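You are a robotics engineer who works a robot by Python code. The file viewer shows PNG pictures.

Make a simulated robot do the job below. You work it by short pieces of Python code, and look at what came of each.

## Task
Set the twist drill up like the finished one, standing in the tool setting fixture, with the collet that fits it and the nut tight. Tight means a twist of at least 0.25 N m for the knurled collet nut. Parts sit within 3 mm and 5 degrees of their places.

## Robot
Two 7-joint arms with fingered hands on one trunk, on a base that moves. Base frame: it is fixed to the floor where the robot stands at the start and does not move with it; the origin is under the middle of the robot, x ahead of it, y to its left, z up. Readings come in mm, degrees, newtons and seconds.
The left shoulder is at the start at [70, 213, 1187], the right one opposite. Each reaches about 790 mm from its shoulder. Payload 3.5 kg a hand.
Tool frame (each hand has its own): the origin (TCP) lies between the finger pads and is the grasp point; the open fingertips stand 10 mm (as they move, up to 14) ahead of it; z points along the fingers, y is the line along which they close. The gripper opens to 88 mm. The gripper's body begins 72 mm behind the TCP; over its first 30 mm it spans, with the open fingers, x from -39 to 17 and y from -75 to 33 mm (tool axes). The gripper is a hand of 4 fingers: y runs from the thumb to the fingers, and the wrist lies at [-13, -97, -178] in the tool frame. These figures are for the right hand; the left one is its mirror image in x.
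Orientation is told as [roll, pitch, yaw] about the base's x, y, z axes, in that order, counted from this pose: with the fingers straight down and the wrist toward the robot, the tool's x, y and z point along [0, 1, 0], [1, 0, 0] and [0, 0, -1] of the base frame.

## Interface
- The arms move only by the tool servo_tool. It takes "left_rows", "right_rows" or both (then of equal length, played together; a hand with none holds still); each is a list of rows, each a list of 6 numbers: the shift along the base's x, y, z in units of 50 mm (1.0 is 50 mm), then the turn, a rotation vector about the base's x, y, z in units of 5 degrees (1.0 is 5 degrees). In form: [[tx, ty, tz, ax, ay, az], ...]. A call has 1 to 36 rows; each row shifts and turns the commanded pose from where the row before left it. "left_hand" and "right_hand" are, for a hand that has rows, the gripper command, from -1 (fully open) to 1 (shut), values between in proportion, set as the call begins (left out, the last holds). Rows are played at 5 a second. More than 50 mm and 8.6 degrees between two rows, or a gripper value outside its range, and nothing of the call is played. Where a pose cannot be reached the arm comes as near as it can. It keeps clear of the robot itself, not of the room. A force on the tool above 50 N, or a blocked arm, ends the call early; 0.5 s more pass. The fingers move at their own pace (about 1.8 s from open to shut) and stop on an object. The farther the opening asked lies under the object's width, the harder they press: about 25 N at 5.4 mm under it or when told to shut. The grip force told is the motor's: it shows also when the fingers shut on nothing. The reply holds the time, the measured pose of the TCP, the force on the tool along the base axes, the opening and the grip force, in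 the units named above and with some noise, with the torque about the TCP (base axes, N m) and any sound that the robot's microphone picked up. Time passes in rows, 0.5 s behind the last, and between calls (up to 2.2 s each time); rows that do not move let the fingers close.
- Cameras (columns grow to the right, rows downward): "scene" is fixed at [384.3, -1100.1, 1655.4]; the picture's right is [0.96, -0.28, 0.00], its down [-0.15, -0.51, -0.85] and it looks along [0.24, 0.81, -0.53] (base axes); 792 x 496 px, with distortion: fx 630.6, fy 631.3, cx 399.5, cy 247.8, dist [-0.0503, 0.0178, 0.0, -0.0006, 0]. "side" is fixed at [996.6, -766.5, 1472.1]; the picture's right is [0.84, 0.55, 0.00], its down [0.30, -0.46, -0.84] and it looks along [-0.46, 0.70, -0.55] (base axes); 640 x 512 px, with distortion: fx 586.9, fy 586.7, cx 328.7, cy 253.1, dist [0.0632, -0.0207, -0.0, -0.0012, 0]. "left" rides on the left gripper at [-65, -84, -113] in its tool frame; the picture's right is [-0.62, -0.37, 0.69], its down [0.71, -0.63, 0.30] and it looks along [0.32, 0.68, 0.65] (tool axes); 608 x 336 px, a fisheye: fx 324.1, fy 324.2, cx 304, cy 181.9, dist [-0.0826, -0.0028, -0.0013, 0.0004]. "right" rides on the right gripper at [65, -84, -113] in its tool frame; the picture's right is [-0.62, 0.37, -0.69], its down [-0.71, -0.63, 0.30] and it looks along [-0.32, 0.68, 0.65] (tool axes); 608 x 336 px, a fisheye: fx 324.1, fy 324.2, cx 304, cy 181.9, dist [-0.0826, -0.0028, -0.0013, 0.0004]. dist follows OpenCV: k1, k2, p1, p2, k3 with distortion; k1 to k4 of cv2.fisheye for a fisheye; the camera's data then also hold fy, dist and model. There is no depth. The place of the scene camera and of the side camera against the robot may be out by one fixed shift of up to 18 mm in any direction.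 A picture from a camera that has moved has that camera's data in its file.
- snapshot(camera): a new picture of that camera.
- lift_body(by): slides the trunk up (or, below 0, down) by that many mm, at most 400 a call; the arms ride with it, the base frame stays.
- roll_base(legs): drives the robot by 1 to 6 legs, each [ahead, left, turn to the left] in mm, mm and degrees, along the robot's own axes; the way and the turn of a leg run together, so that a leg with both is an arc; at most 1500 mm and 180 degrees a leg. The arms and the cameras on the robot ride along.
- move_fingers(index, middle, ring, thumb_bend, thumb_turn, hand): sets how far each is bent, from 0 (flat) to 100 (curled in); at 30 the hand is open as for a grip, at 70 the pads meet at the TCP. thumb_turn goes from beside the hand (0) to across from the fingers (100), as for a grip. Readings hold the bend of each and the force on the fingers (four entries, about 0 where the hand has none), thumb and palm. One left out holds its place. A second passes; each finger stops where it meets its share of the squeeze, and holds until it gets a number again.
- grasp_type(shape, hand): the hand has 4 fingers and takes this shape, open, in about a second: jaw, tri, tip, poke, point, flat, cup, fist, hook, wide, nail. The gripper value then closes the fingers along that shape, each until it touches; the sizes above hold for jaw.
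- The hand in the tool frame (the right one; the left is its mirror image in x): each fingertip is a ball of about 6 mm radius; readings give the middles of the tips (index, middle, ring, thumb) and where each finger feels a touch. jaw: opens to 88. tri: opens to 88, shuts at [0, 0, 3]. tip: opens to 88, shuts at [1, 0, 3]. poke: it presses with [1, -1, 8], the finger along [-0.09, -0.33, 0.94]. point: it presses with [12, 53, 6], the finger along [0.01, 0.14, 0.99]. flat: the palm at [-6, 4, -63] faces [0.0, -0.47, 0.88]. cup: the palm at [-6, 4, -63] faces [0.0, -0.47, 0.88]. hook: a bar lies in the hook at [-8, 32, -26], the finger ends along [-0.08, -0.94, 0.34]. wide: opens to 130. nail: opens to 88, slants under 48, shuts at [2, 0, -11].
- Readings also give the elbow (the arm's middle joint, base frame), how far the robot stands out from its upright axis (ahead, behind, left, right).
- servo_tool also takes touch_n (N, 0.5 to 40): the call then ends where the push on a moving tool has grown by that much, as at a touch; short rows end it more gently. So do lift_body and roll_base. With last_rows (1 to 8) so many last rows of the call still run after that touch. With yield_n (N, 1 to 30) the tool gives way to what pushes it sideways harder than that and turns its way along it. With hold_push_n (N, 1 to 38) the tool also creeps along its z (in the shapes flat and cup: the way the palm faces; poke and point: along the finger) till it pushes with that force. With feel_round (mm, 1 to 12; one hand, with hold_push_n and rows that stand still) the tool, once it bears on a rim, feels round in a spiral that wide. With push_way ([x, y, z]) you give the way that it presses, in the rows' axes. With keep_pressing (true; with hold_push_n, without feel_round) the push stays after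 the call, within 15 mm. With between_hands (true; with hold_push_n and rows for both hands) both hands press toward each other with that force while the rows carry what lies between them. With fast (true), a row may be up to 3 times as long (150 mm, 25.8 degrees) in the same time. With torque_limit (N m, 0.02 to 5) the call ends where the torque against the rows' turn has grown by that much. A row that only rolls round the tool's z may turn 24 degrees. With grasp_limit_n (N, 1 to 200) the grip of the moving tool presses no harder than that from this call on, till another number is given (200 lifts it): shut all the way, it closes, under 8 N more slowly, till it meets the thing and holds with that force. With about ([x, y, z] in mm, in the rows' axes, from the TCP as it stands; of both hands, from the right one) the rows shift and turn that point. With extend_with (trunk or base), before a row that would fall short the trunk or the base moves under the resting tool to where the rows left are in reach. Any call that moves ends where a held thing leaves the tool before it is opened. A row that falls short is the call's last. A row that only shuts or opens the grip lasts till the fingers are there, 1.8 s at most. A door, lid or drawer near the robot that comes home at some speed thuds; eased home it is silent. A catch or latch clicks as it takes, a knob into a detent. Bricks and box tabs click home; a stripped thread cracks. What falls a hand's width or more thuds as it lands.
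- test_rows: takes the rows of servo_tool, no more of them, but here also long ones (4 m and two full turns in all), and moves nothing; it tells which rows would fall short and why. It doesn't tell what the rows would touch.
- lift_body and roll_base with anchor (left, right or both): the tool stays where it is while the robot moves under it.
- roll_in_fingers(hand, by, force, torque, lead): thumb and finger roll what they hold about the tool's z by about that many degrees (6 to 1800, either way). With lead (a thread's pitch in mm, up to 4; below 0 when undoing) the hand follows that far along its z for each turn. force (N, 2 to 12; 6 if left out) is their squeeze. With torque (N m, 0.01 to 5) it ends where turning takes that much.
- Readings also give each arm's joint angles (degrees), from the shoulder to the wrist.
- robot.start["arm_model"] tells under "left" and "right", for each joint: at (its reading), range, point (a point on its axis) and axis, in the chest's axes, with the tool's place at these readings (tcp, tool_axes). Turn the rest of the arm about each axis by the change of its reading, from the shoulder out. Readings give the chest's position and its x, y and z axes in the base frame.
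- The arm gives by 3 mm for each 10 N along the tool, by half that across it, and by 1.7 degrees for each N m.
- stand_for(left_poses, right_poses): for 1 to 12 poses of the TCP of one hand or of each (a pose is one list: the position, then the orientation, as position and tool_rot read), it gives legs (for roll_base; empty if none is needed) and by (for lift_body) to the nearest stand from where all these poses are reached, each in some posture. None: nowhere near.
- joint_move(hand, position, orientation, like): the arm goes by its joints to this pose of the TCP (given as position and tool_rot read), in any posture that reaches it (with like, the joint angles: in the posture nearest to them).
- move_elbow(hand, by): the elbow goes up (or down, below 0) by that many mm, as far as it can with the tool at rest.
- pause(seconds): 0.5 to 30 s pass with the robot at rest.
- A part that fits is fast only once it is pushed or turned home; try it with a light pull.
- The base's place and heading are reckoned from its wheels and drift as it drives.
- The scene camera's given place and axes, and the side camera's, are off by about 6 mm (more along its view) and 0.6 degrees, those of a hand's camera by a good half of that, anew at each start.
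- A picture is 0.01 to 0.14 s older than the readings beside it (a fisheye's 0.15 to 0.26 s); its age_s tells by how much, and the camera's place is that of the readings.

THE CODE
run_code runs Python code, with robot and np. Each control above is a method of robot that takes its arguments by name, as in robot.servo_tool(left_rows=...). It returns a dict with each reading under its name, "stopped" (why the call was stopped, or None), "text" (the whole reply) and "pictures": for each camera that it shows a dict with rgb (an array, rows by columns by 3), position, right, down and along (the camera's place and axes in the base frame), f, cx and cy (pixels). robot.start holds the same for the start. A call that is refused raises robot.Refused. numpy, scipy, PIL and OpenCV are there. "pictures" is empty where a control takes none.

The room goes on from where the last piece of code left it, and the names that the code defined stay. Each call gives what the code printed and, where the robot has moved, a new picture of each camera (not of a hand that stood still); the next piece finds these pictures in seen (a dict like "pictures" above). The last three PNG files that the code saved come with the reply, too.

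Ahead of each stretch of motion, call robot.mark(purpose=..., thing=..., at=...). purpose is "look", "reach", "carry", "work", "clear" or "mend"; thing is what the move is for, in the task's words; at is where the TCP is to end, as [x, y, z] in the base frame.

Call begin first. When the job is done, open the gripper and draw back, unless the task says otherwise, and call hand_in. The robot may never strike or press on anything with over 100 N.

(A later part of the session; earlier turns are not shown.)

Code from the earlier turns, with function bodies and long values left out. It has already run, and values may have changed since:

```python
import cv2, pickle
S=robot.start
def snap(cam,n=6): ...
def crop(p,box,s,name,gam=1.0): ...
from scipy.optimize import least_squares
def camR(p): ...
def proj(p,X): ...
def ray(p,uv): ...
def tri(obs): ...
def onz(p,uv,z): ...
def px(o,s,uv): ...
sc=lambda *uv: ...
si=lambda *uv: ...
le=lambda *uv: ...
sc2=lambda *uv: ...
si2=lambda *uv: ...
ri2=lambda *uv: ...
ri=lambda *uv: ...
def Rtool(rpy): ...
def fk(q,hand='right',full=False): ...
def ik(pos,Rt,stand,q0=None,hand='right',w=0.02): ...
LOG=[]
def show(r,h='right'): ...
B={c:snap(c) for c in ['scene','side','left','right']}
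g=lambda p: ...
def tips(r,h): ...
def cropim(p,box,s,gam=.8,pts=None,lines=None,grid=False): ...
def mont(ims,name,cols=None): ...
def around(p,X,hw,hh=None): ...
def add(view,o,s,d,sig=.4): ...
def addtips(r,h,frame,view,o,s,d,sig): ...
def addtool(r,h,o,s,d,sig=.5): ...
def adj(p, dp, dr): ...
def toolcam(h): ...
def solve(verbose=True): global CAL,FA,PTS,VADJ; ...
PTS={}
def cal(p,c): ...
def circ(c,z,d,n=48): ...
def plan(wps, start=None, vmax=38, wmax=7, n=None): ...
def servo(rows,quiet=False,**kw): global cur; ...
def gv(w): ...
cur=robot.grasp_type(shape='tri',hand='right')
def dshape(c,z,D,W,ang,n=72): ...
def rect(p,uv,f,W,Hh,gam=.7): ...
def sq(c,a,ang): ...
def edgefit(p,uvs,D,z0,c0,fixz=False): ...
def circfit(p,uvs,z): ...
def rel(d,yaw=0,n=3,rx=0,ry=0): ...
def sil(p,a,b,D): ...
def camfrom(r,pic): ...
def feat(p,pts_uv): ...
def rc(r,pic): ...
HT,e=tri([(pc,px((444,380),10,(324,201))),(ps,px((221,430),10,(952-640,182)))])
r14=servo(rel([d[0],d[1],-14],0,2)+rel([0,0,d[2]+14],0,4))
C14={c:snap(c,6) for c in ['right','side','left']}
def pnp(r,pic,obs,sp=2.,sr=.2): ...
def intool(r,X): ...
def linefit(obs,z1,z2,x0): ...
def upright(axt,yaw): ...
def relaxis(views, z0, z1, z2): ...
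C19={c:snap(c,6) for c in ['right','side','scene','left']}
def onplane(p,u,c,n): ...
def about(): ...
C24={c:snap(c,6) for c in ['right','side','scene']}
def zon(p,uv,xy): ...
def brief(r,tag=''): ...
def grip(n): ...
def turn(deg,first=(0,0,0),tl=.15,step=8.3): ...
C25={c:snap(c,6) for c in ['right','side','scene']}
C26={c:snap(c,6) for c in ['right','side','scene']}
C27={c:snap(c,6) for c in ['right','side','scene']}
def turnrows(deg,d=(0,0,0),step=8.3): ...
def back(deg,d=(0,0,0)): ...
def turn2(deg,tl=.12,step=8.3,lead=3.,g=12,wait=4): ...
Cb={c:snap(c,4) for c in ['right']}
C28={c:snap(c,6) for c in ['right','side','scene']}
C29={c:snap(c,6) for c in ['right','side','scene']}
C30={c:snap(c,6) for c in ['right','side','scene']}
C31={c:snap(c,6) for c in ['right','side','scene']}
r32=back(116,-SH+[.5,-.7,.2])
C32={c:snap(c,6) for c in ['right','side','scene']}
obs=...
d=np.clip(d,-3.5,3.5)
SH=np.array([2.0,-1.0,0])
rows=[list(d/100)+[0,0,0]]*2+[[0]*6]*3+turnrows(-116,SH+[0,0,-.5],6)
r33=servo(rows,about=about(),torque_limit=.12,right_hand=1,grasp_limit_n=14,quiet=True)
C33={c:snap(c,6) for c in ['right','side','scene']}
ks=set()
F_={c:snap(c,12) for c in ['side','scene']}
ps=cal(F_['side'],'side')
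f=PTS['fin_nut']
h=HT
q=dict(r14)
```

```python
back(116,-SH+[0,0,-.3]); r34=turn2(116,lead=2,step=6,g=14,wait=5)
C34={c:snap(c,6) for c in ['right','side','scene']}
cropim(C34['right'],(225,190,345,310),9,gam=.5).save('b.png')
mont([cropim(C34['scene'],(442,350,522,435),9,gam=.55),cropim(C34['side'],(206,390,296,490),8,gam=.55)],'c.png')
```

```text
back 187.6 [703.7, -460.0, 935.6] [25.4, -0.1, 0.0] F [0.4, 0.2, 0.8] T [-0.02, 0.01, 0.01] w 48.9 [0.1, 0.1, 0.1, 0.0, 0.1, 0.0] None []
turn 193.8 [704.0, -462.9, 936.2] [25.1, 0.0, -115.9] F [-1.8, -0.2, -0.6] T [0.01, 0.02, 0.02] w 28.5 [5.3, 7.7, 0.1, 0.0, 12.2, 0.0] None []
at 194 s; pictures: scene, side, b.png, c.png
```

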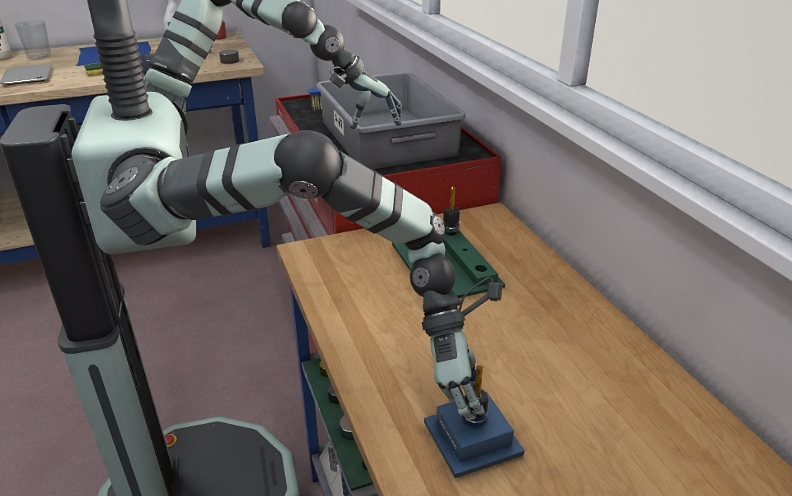

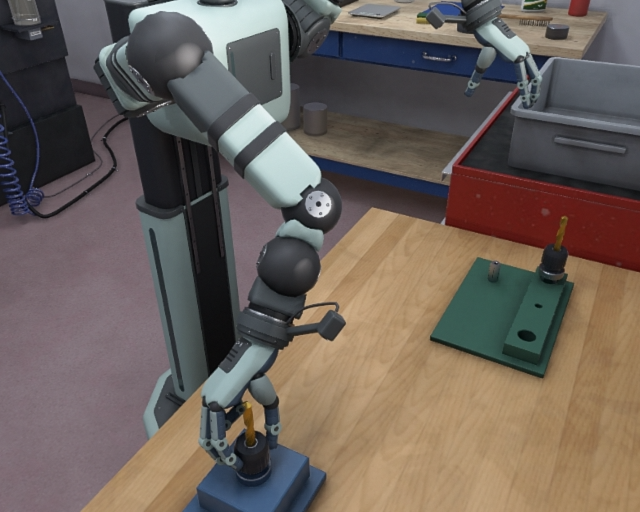

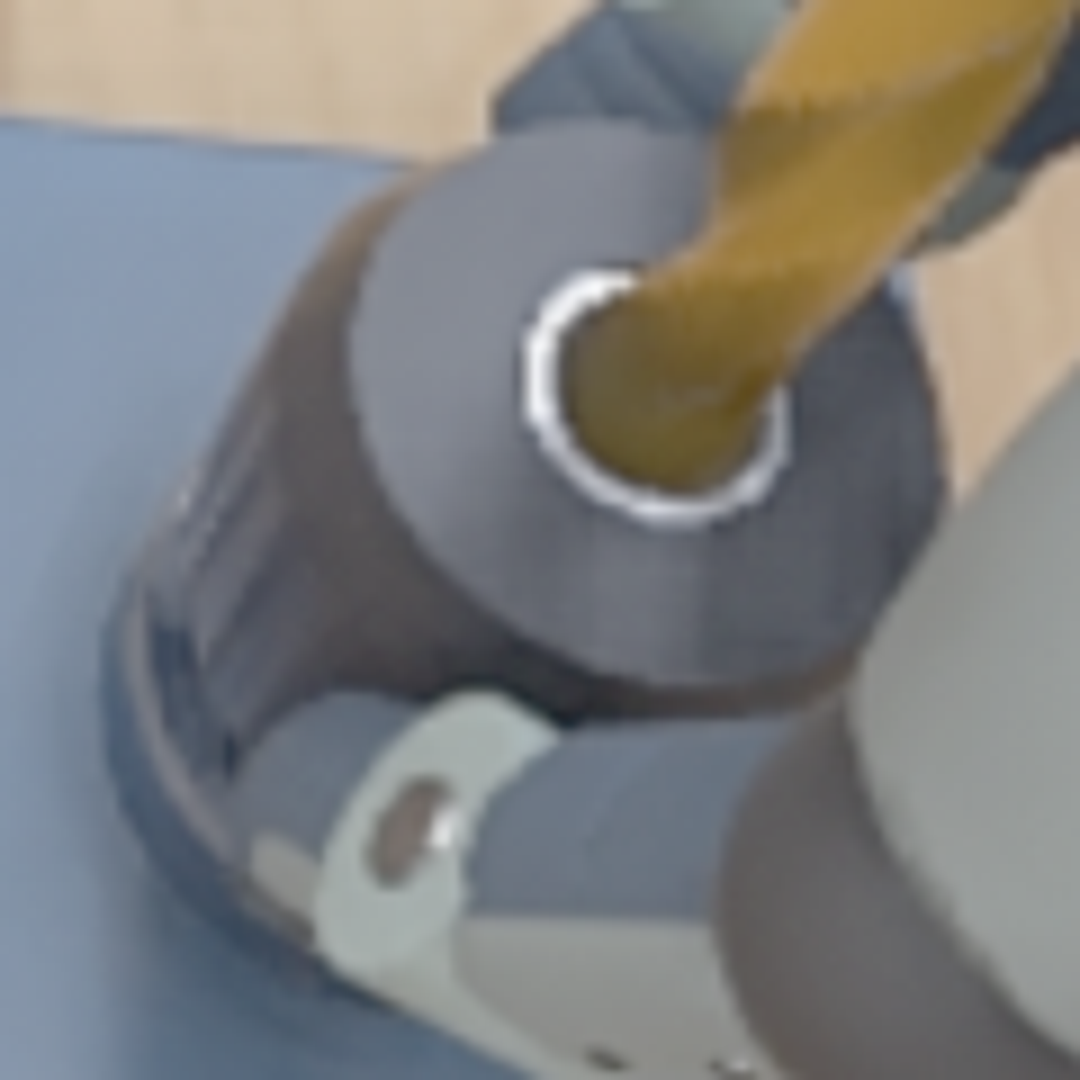

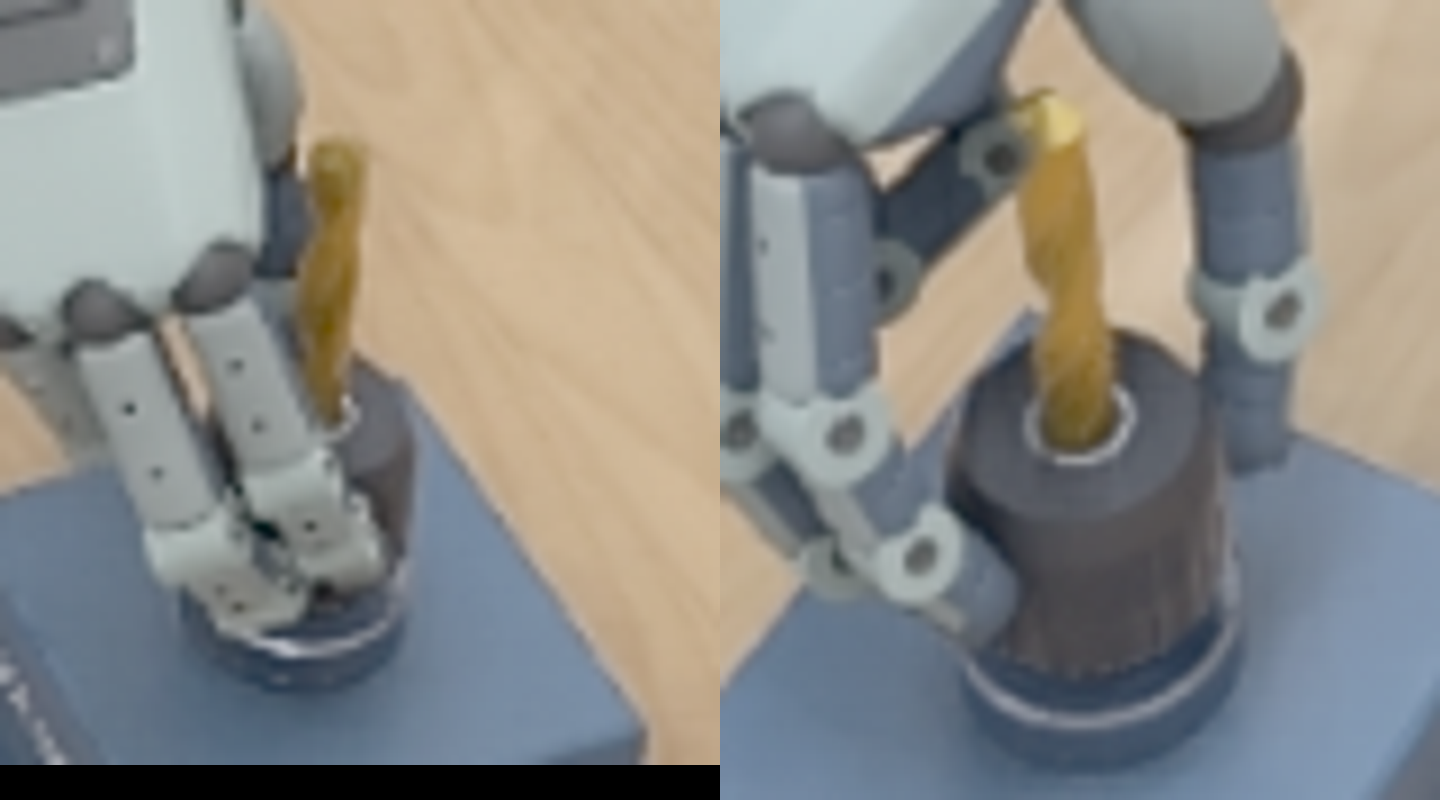

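```python
from scipy.ndimage import map_coordinates
def prof(pic,u0,u1,v0,v1):
    a=pic['rgb'].astype(float).mean(2); return a[v0:v1,u0:u1].mean(1)
seq=[('24',C24),('25',C25),('26',C26),('27',C27),('28',C28),('29',C29),('30',C30),('31',C31),('33',C33),('34',C34)]
def shift(a,b,box):
    x0,y0,x1,y1=box; Y,X=np.mgrid[y0:y1,x0:x1]; A_=a['rgb'].astype(float); B_=b['rgb'].astype(float)
    f=lambda s:np.concatenate([(map_coordinates(B_[...,k],[Y+s[0],X],order=3)*s[1]-A_[Y,X,k]).ravel() for k in range(3)])
    return least_squares(f,[0,1],diff_step=None).x[0].round(2)
for n,C in seq:
    print(n,'nut top edge',shift(C34['side'],C['side'],(256,427,262,438)),'nut bottom',shift(C34['side'],C['side'],(248,469,260,477)),'flange',shift(C34['side'],C['side'],(246,478,260,484)),'tip',shift(C34['side'],C['side'],(245,398,254,410)))
mont([cropim(C['side'],(228,425,278,490),8,gam=.5) for n,C in seq[4:]],'a.png',3)
```

```text
24 nut top edge -3.59 nut bottom -2.33 flange -0.67 tip -1.48
25 nut top edge -2.73 nut bottom -1.35 flange -0.24 tip -0.44
26 nut top edge -2.31 nut bottom -1.21 flange -0.06 tip 0.07
27 nut top edge -3.29 nut bottom -2.56 flange -1.21 tip -3.22
28 nut top edge -1.76 nut bottom -1.22 flange -0.08 tip -0.03
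29 nut top edge -1.74 nut bottom -1.86 flange -0.61 tip -1.72
30 nut top edge -1.85 nut bottom -2.17 flange -0.94 tip -2.49
31 nut top edge -1.87 nut bottom -2.48 flange -1.34 tip -3.19
33 nut top edge -0.23 nut bottom -0.5 flange -0.03 tip 0.06
34 nut top edge 0.0 nut bottom 0.0 flange 0.0 tip 0.0
at 194 s; pictures: a.png
```

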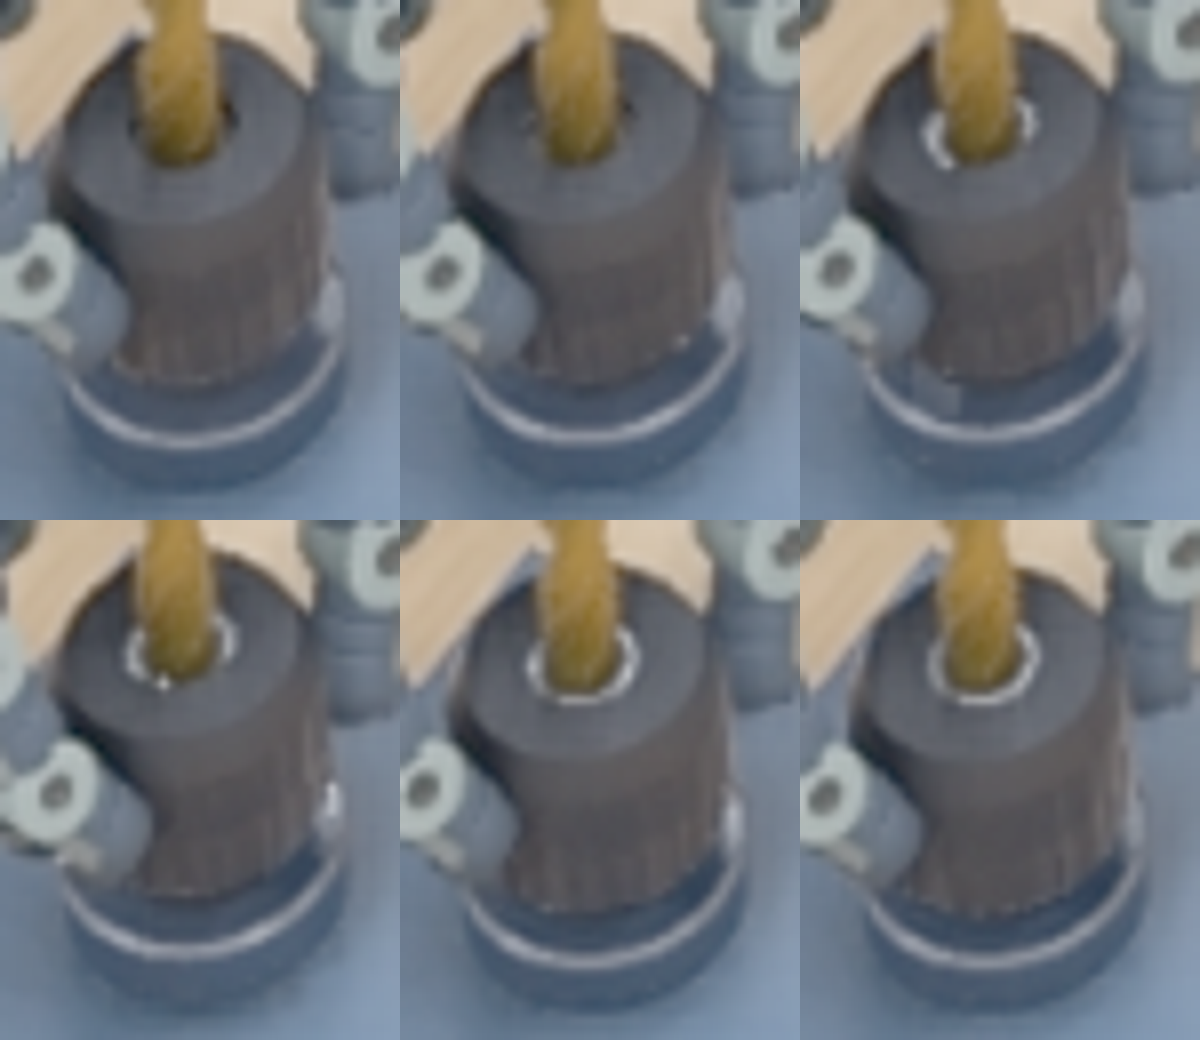

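```python
back(116,-SH+[0,.5,-.3]); r35=turn2(116,lead=1.5,step=6,g=14,wait=5)
C35={c:snap(c,6) for c in ['right','side','scene']}
C=C35; print('nut top edge',shift(C34['side'],C['side'],(256,427,262,438)),'flange',shift(C34['side'],C['side'],(246,478,260,484)),'tip',shift(C34['side'],C['side'],(245,398,254,410)))
cropim(C35['right'],(225,190,345,310),9,gam=.5).save('b.png')
mont([cropim(C35['scene'],(442,350,522,435),9,gam=.55),cropim(C35['side'],(206,390,296,490),8,gam=.55)],'c.png')
```

```text
back 198.8 [704.1, -460.2, 938.0] [25.3, 0.2, -0.3] F [-0.2, 0.2, -0.6] T [0.0, 0.02, -0.01] w 48.5 [0.0, 0.0, 0.1, 0.0, 0.0, 0.0] None []
turn 202.5 [704.0, -460.3, 937.9] [25.0, 0.2, -29.2] F [1.1, 2.4, 0.3] T [-0.07, -0.02, 0.1] w 28.7 [8.7, 7.7, 0.1, 0.0, 14.2, 0.1] stopped in row 11 (right hand): the torque grew by the amount asked; the commanded pose is now the measured one []
nut top edge 0.16 flange -3.67 tip -0.11
at 203 s; pictures: scene, right, side, b.png, c.png
```

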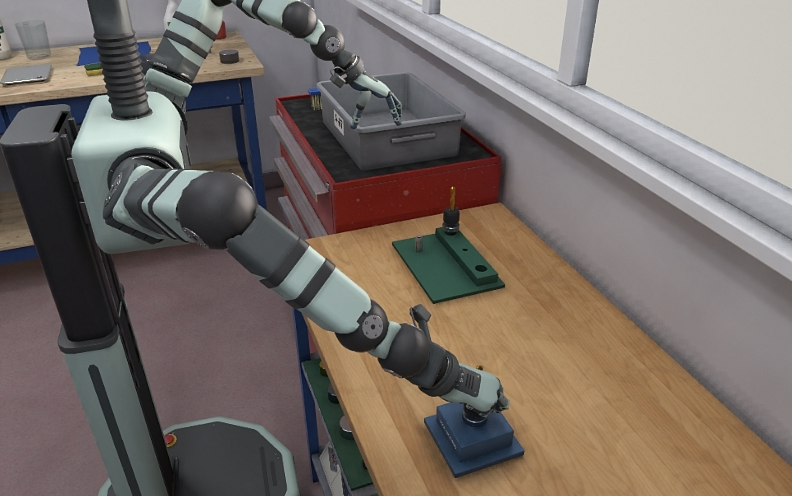

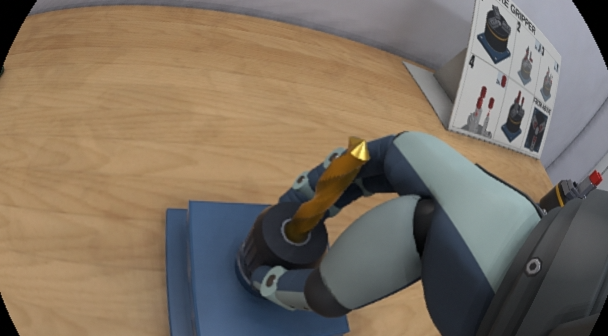

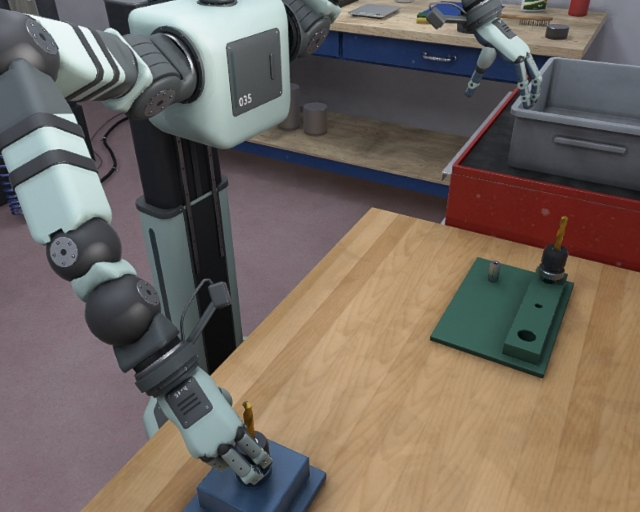

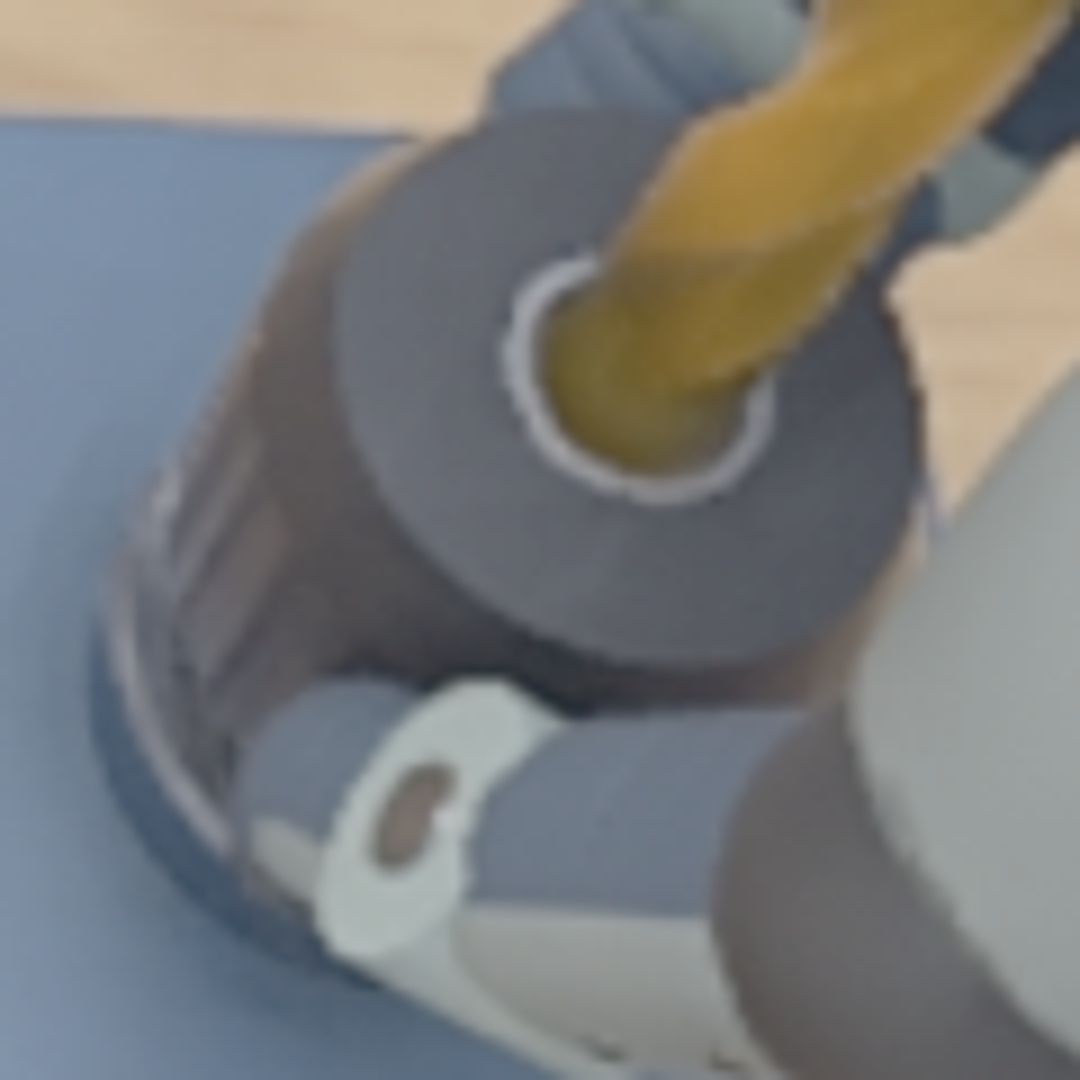

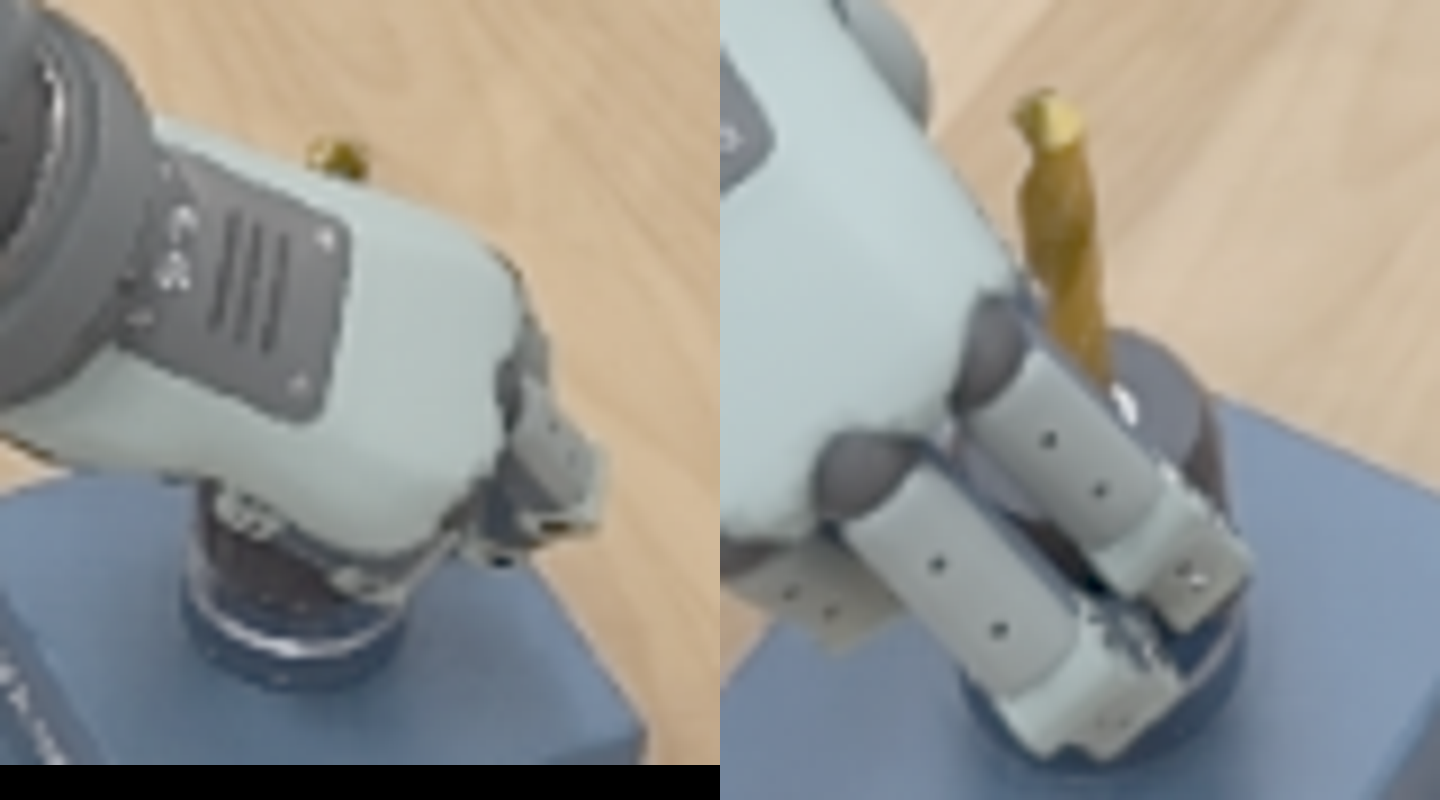

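```python
rows=[[0]*6]*3+[[0,0,0,0,0,-2/5]]*28
r36=servo(rows,about=about(),torque_limit=.26,right_hand=1,grasp_limit_n=25)
```

```text
t 211.0 stopped: stopped in row 30 (right hand): the torque grew by the amount asked; the commanded pose is now the measured one
  position [703.2, -459.6, 937.0]
  tool_rot [25.2, 0.2, -80.0]
  force [-1.6, -1.3, -0.3]
  ft_torque [-0.04, 0.02, 0.37]
  width 22.0
  grip_force 25.2
  shape tri
  bend [57.0, 56.0, 100.0, 60.0, 100.0]
  finger forces [18.2, 14.1, 0.1, 0.0, 27.1, 0.1]
  fingertips [[8.7, 19.4, 4.8], [-5.7, 21.5, 3.0], [-20.8, -3.3, -55.3], [-0.2, -22.4, 2.2]]
  joint angles [135.2, 43.9, 1.5, 98.8, 35.6, 20.1, 40.7]
 * right_touch [[7.5, 17.0, 3.1], [-6.0, 17.4, 4.7], None, [-0.2, -19.1, 3.0]]
 * right joints allow a turn about the tool's z of [220.0, -280.0]
 * stopped in row 30 (right hand) the torque grew by the amount asked; the commanded pose is now the measured one
at 211 s; pictures: scene, right, side
```

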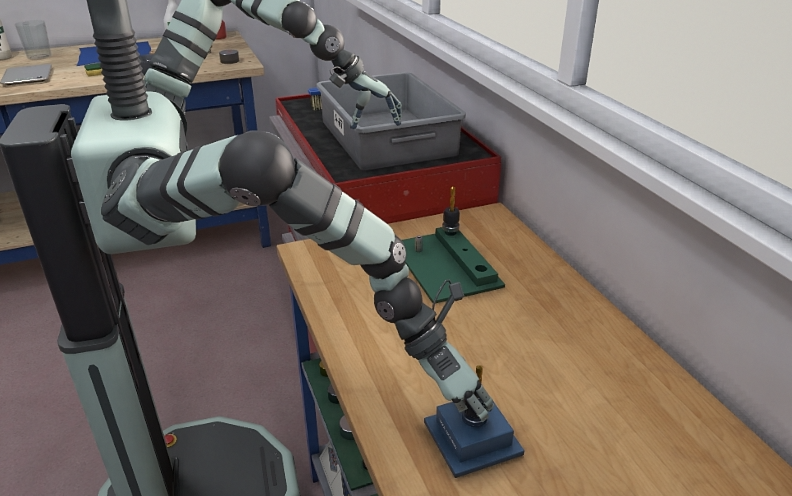

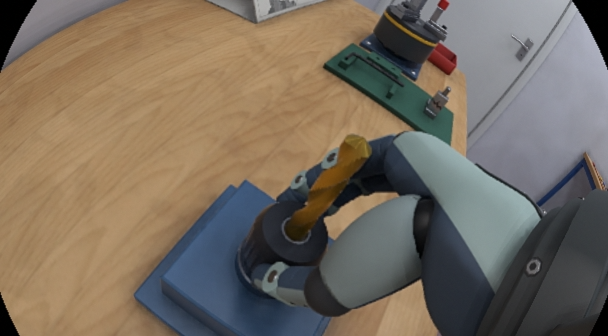

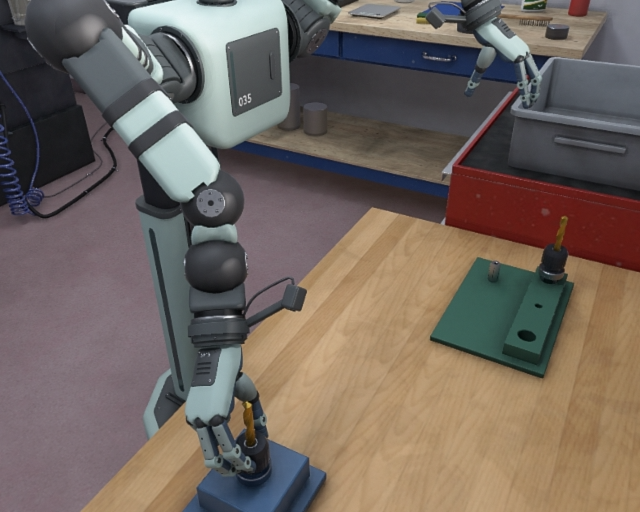

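```python
v=-Rtool(cur['right_tool_rot'])[:,2]; p0=np.array(cur['right_position']); o0=cur['right_tool_rot']
robot.mark(purpose='clear',thing='collet nut',at=list(p0+v*90+[-35,15,50]))
rows=plan([(p0+v*45,o0),(p0+v*90,o0),(p0+v*90+[-35,15,50],[20,0,-70])],vmax=24)
t=robot.test_rows(right_rows=rows)['text']; print(t); assert 'every row' in t
r37=servo([[0]*6]*5+rows,right_hand=-1)
E={c:snap(c,10) for c in ['right','side','scene','left']}
pc=cal(E['scene'],'scene'); ps=cal(E['side'],'side')
mont([cropim(pc,(442,355,522,440),9,gam=.55),cropim(ps,(206,392,296,492),8,gam=.55)],'a.png')
mont([cropim(B['side'],(420,200,590,390),4,gam=.7),cropim(E['side'],(420,200,590,390),4,gam=.7)],'b.png')
```

```text
every row is in reach
right fingertips at the last pose, as now bent (base frame): [[646.0, -467.0, 1068.0], [633.0, -473.0, 1063.0], [593.0, -461.0, 1113.0], [624.0, -431.0, 1066.0]]
t 216.2 stopped: None
  position [630.4, -451.7, 1066.8]
  tool_rot [20.1, 0.0, -70.5]
  force [1.3, 0.1, 0.0]
  ft_torque [-0.01, 0.01, -0.02]
  width 87.6
  grip_force 0.0
  shape tri
  bend [30.0, 30.0, 95.0, 33.0, 98.0]
  finger forces [0.0, 0.0, 0.0, 0.0, 0.0, 0.1]
  fingertips [[7.5, 49.1, 2.2], [-7.3, 50.3, 2.3], [-21.0, -6.4, -47.3], [-0.4, -50.3, 1.7]]
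  joint angles [170.3, 32.2, -21.4, 116.2, 29.6, 5.0, 28.2]
 * right joints allow a turn about the tool's z of [200.0, -250.0]
at 216 s; pictures: scene, right, side, a.png, b.png
```

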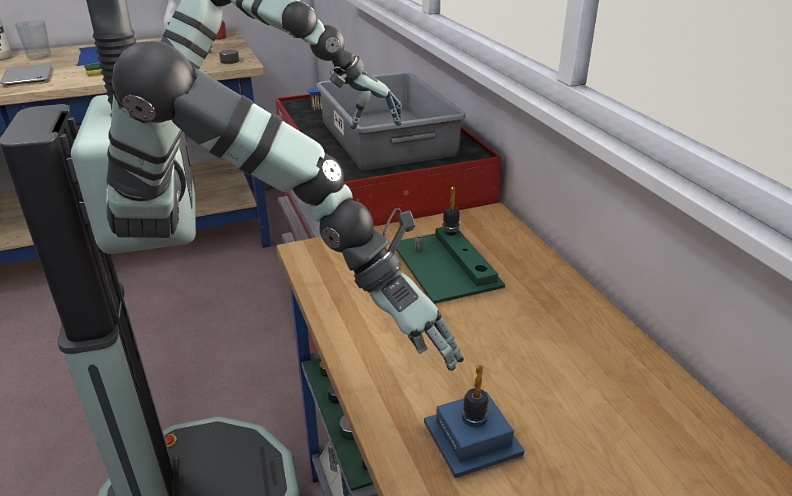

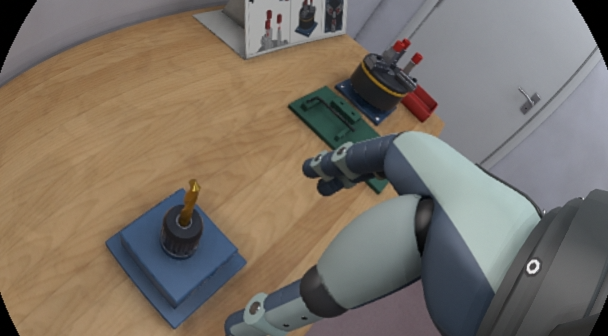

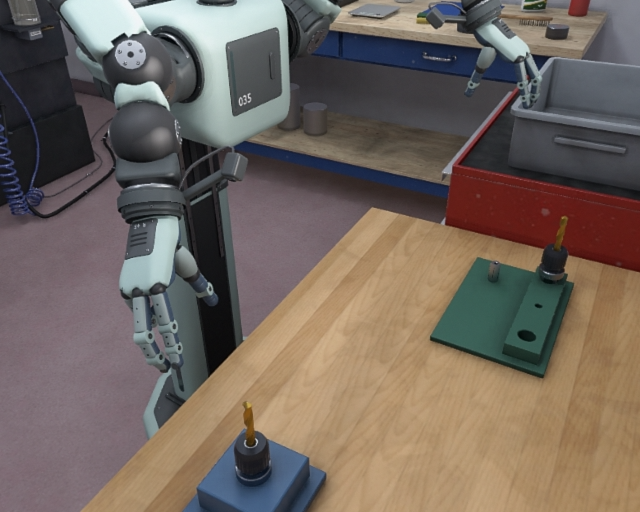

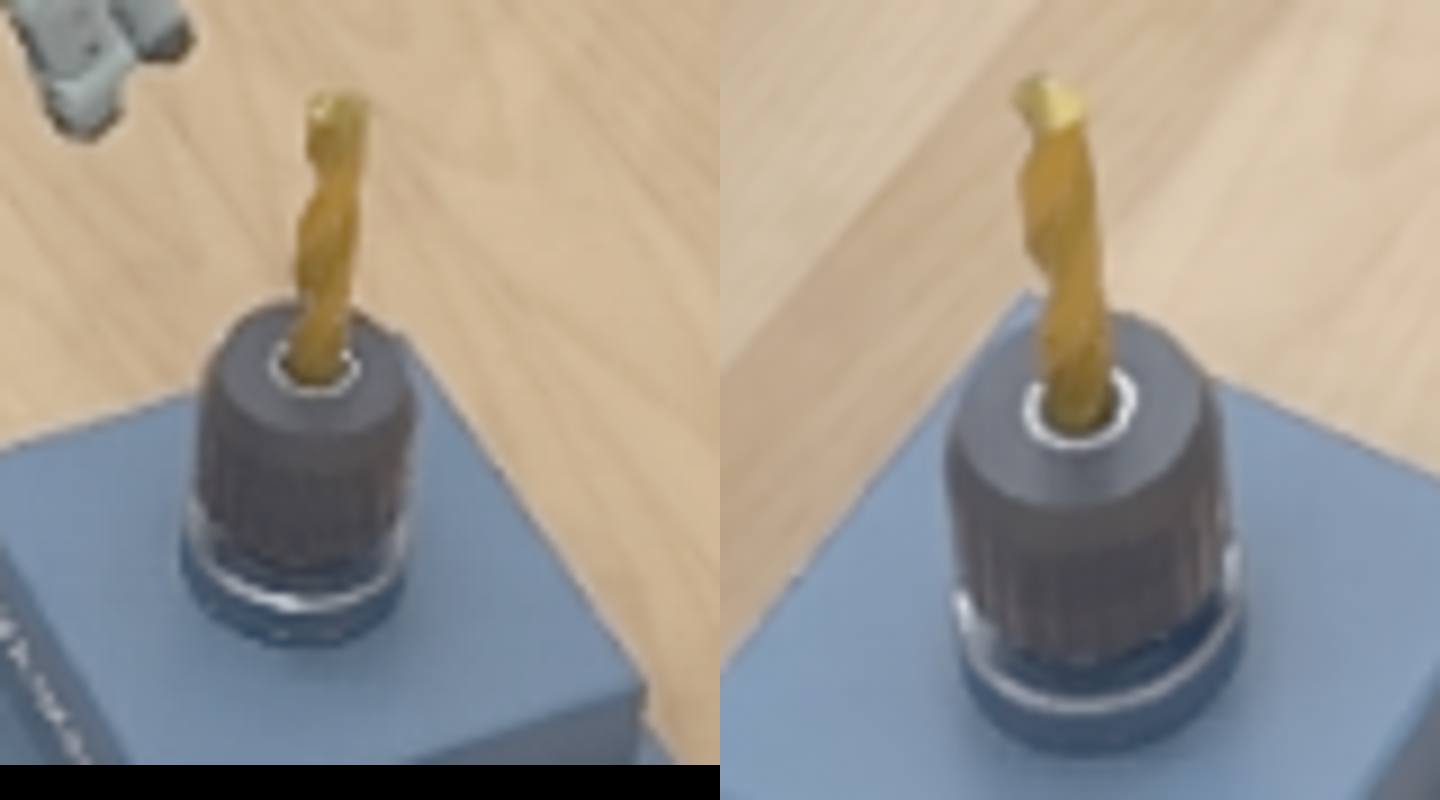

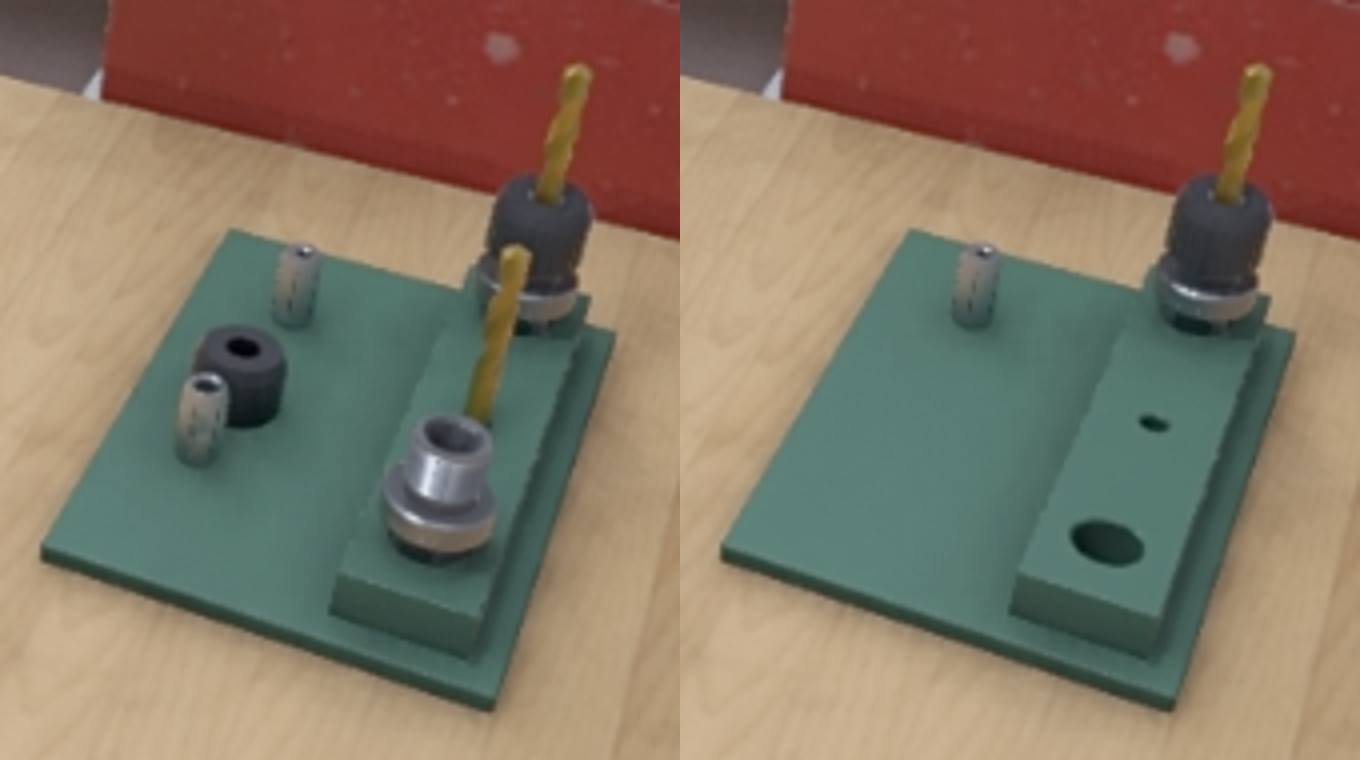

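```python
t,e=tri([(pc,px((442,355),9,(338,92))),(ps,px((206,392),8,(326,80)))]); n,e2=tri([(pc,px((442,355),9,(315,366))),(ps,px((206,392),8,(360,406)))])
print('tip',t,'nut',n,'holder',HT)
print('mine: tip-holder',t[2]-HT[2],'nut-holder',n[2]-HT[2],'lean deg',np.degrees(np.hypot(*(t-HT)[:2])/(t-HT)[2]))
print('finished:',PTS['fin_tip'][2]-PTS['holder_top'][2],PTS['fin_nut'][2]-PTS['holder_top'][2])
print('flange shift vs just after seating (px)',shift(C19['side'],E['side'],(246,478,260,486)))
print('fixture shift',cv2.phaseCorrelate(g(B['scene'])[435:485,420:530],g(E['scene'])[435:485,420:530]))
```

```text
tip [ 701.2  -459.61 1011.42] nut [ 701.73 -460.4   949.6 ] holder [ 701.75 -459.61  939.57]
mine: tip-holder 71.85814537842737 nut-holder 10.031011639969506 lean deg 0.44418883784828284
finished: 70.90727510003649 11.393727072820866
flange shift vs just after seating (px) 0.43
fixture shift ((0.005479485589575006, -0.04193332392119942), 0.9640994211832682)
at 216 s; pictures: none, as the robot has not moved
```

Request:
hand_in()

```text
Handed in.
```

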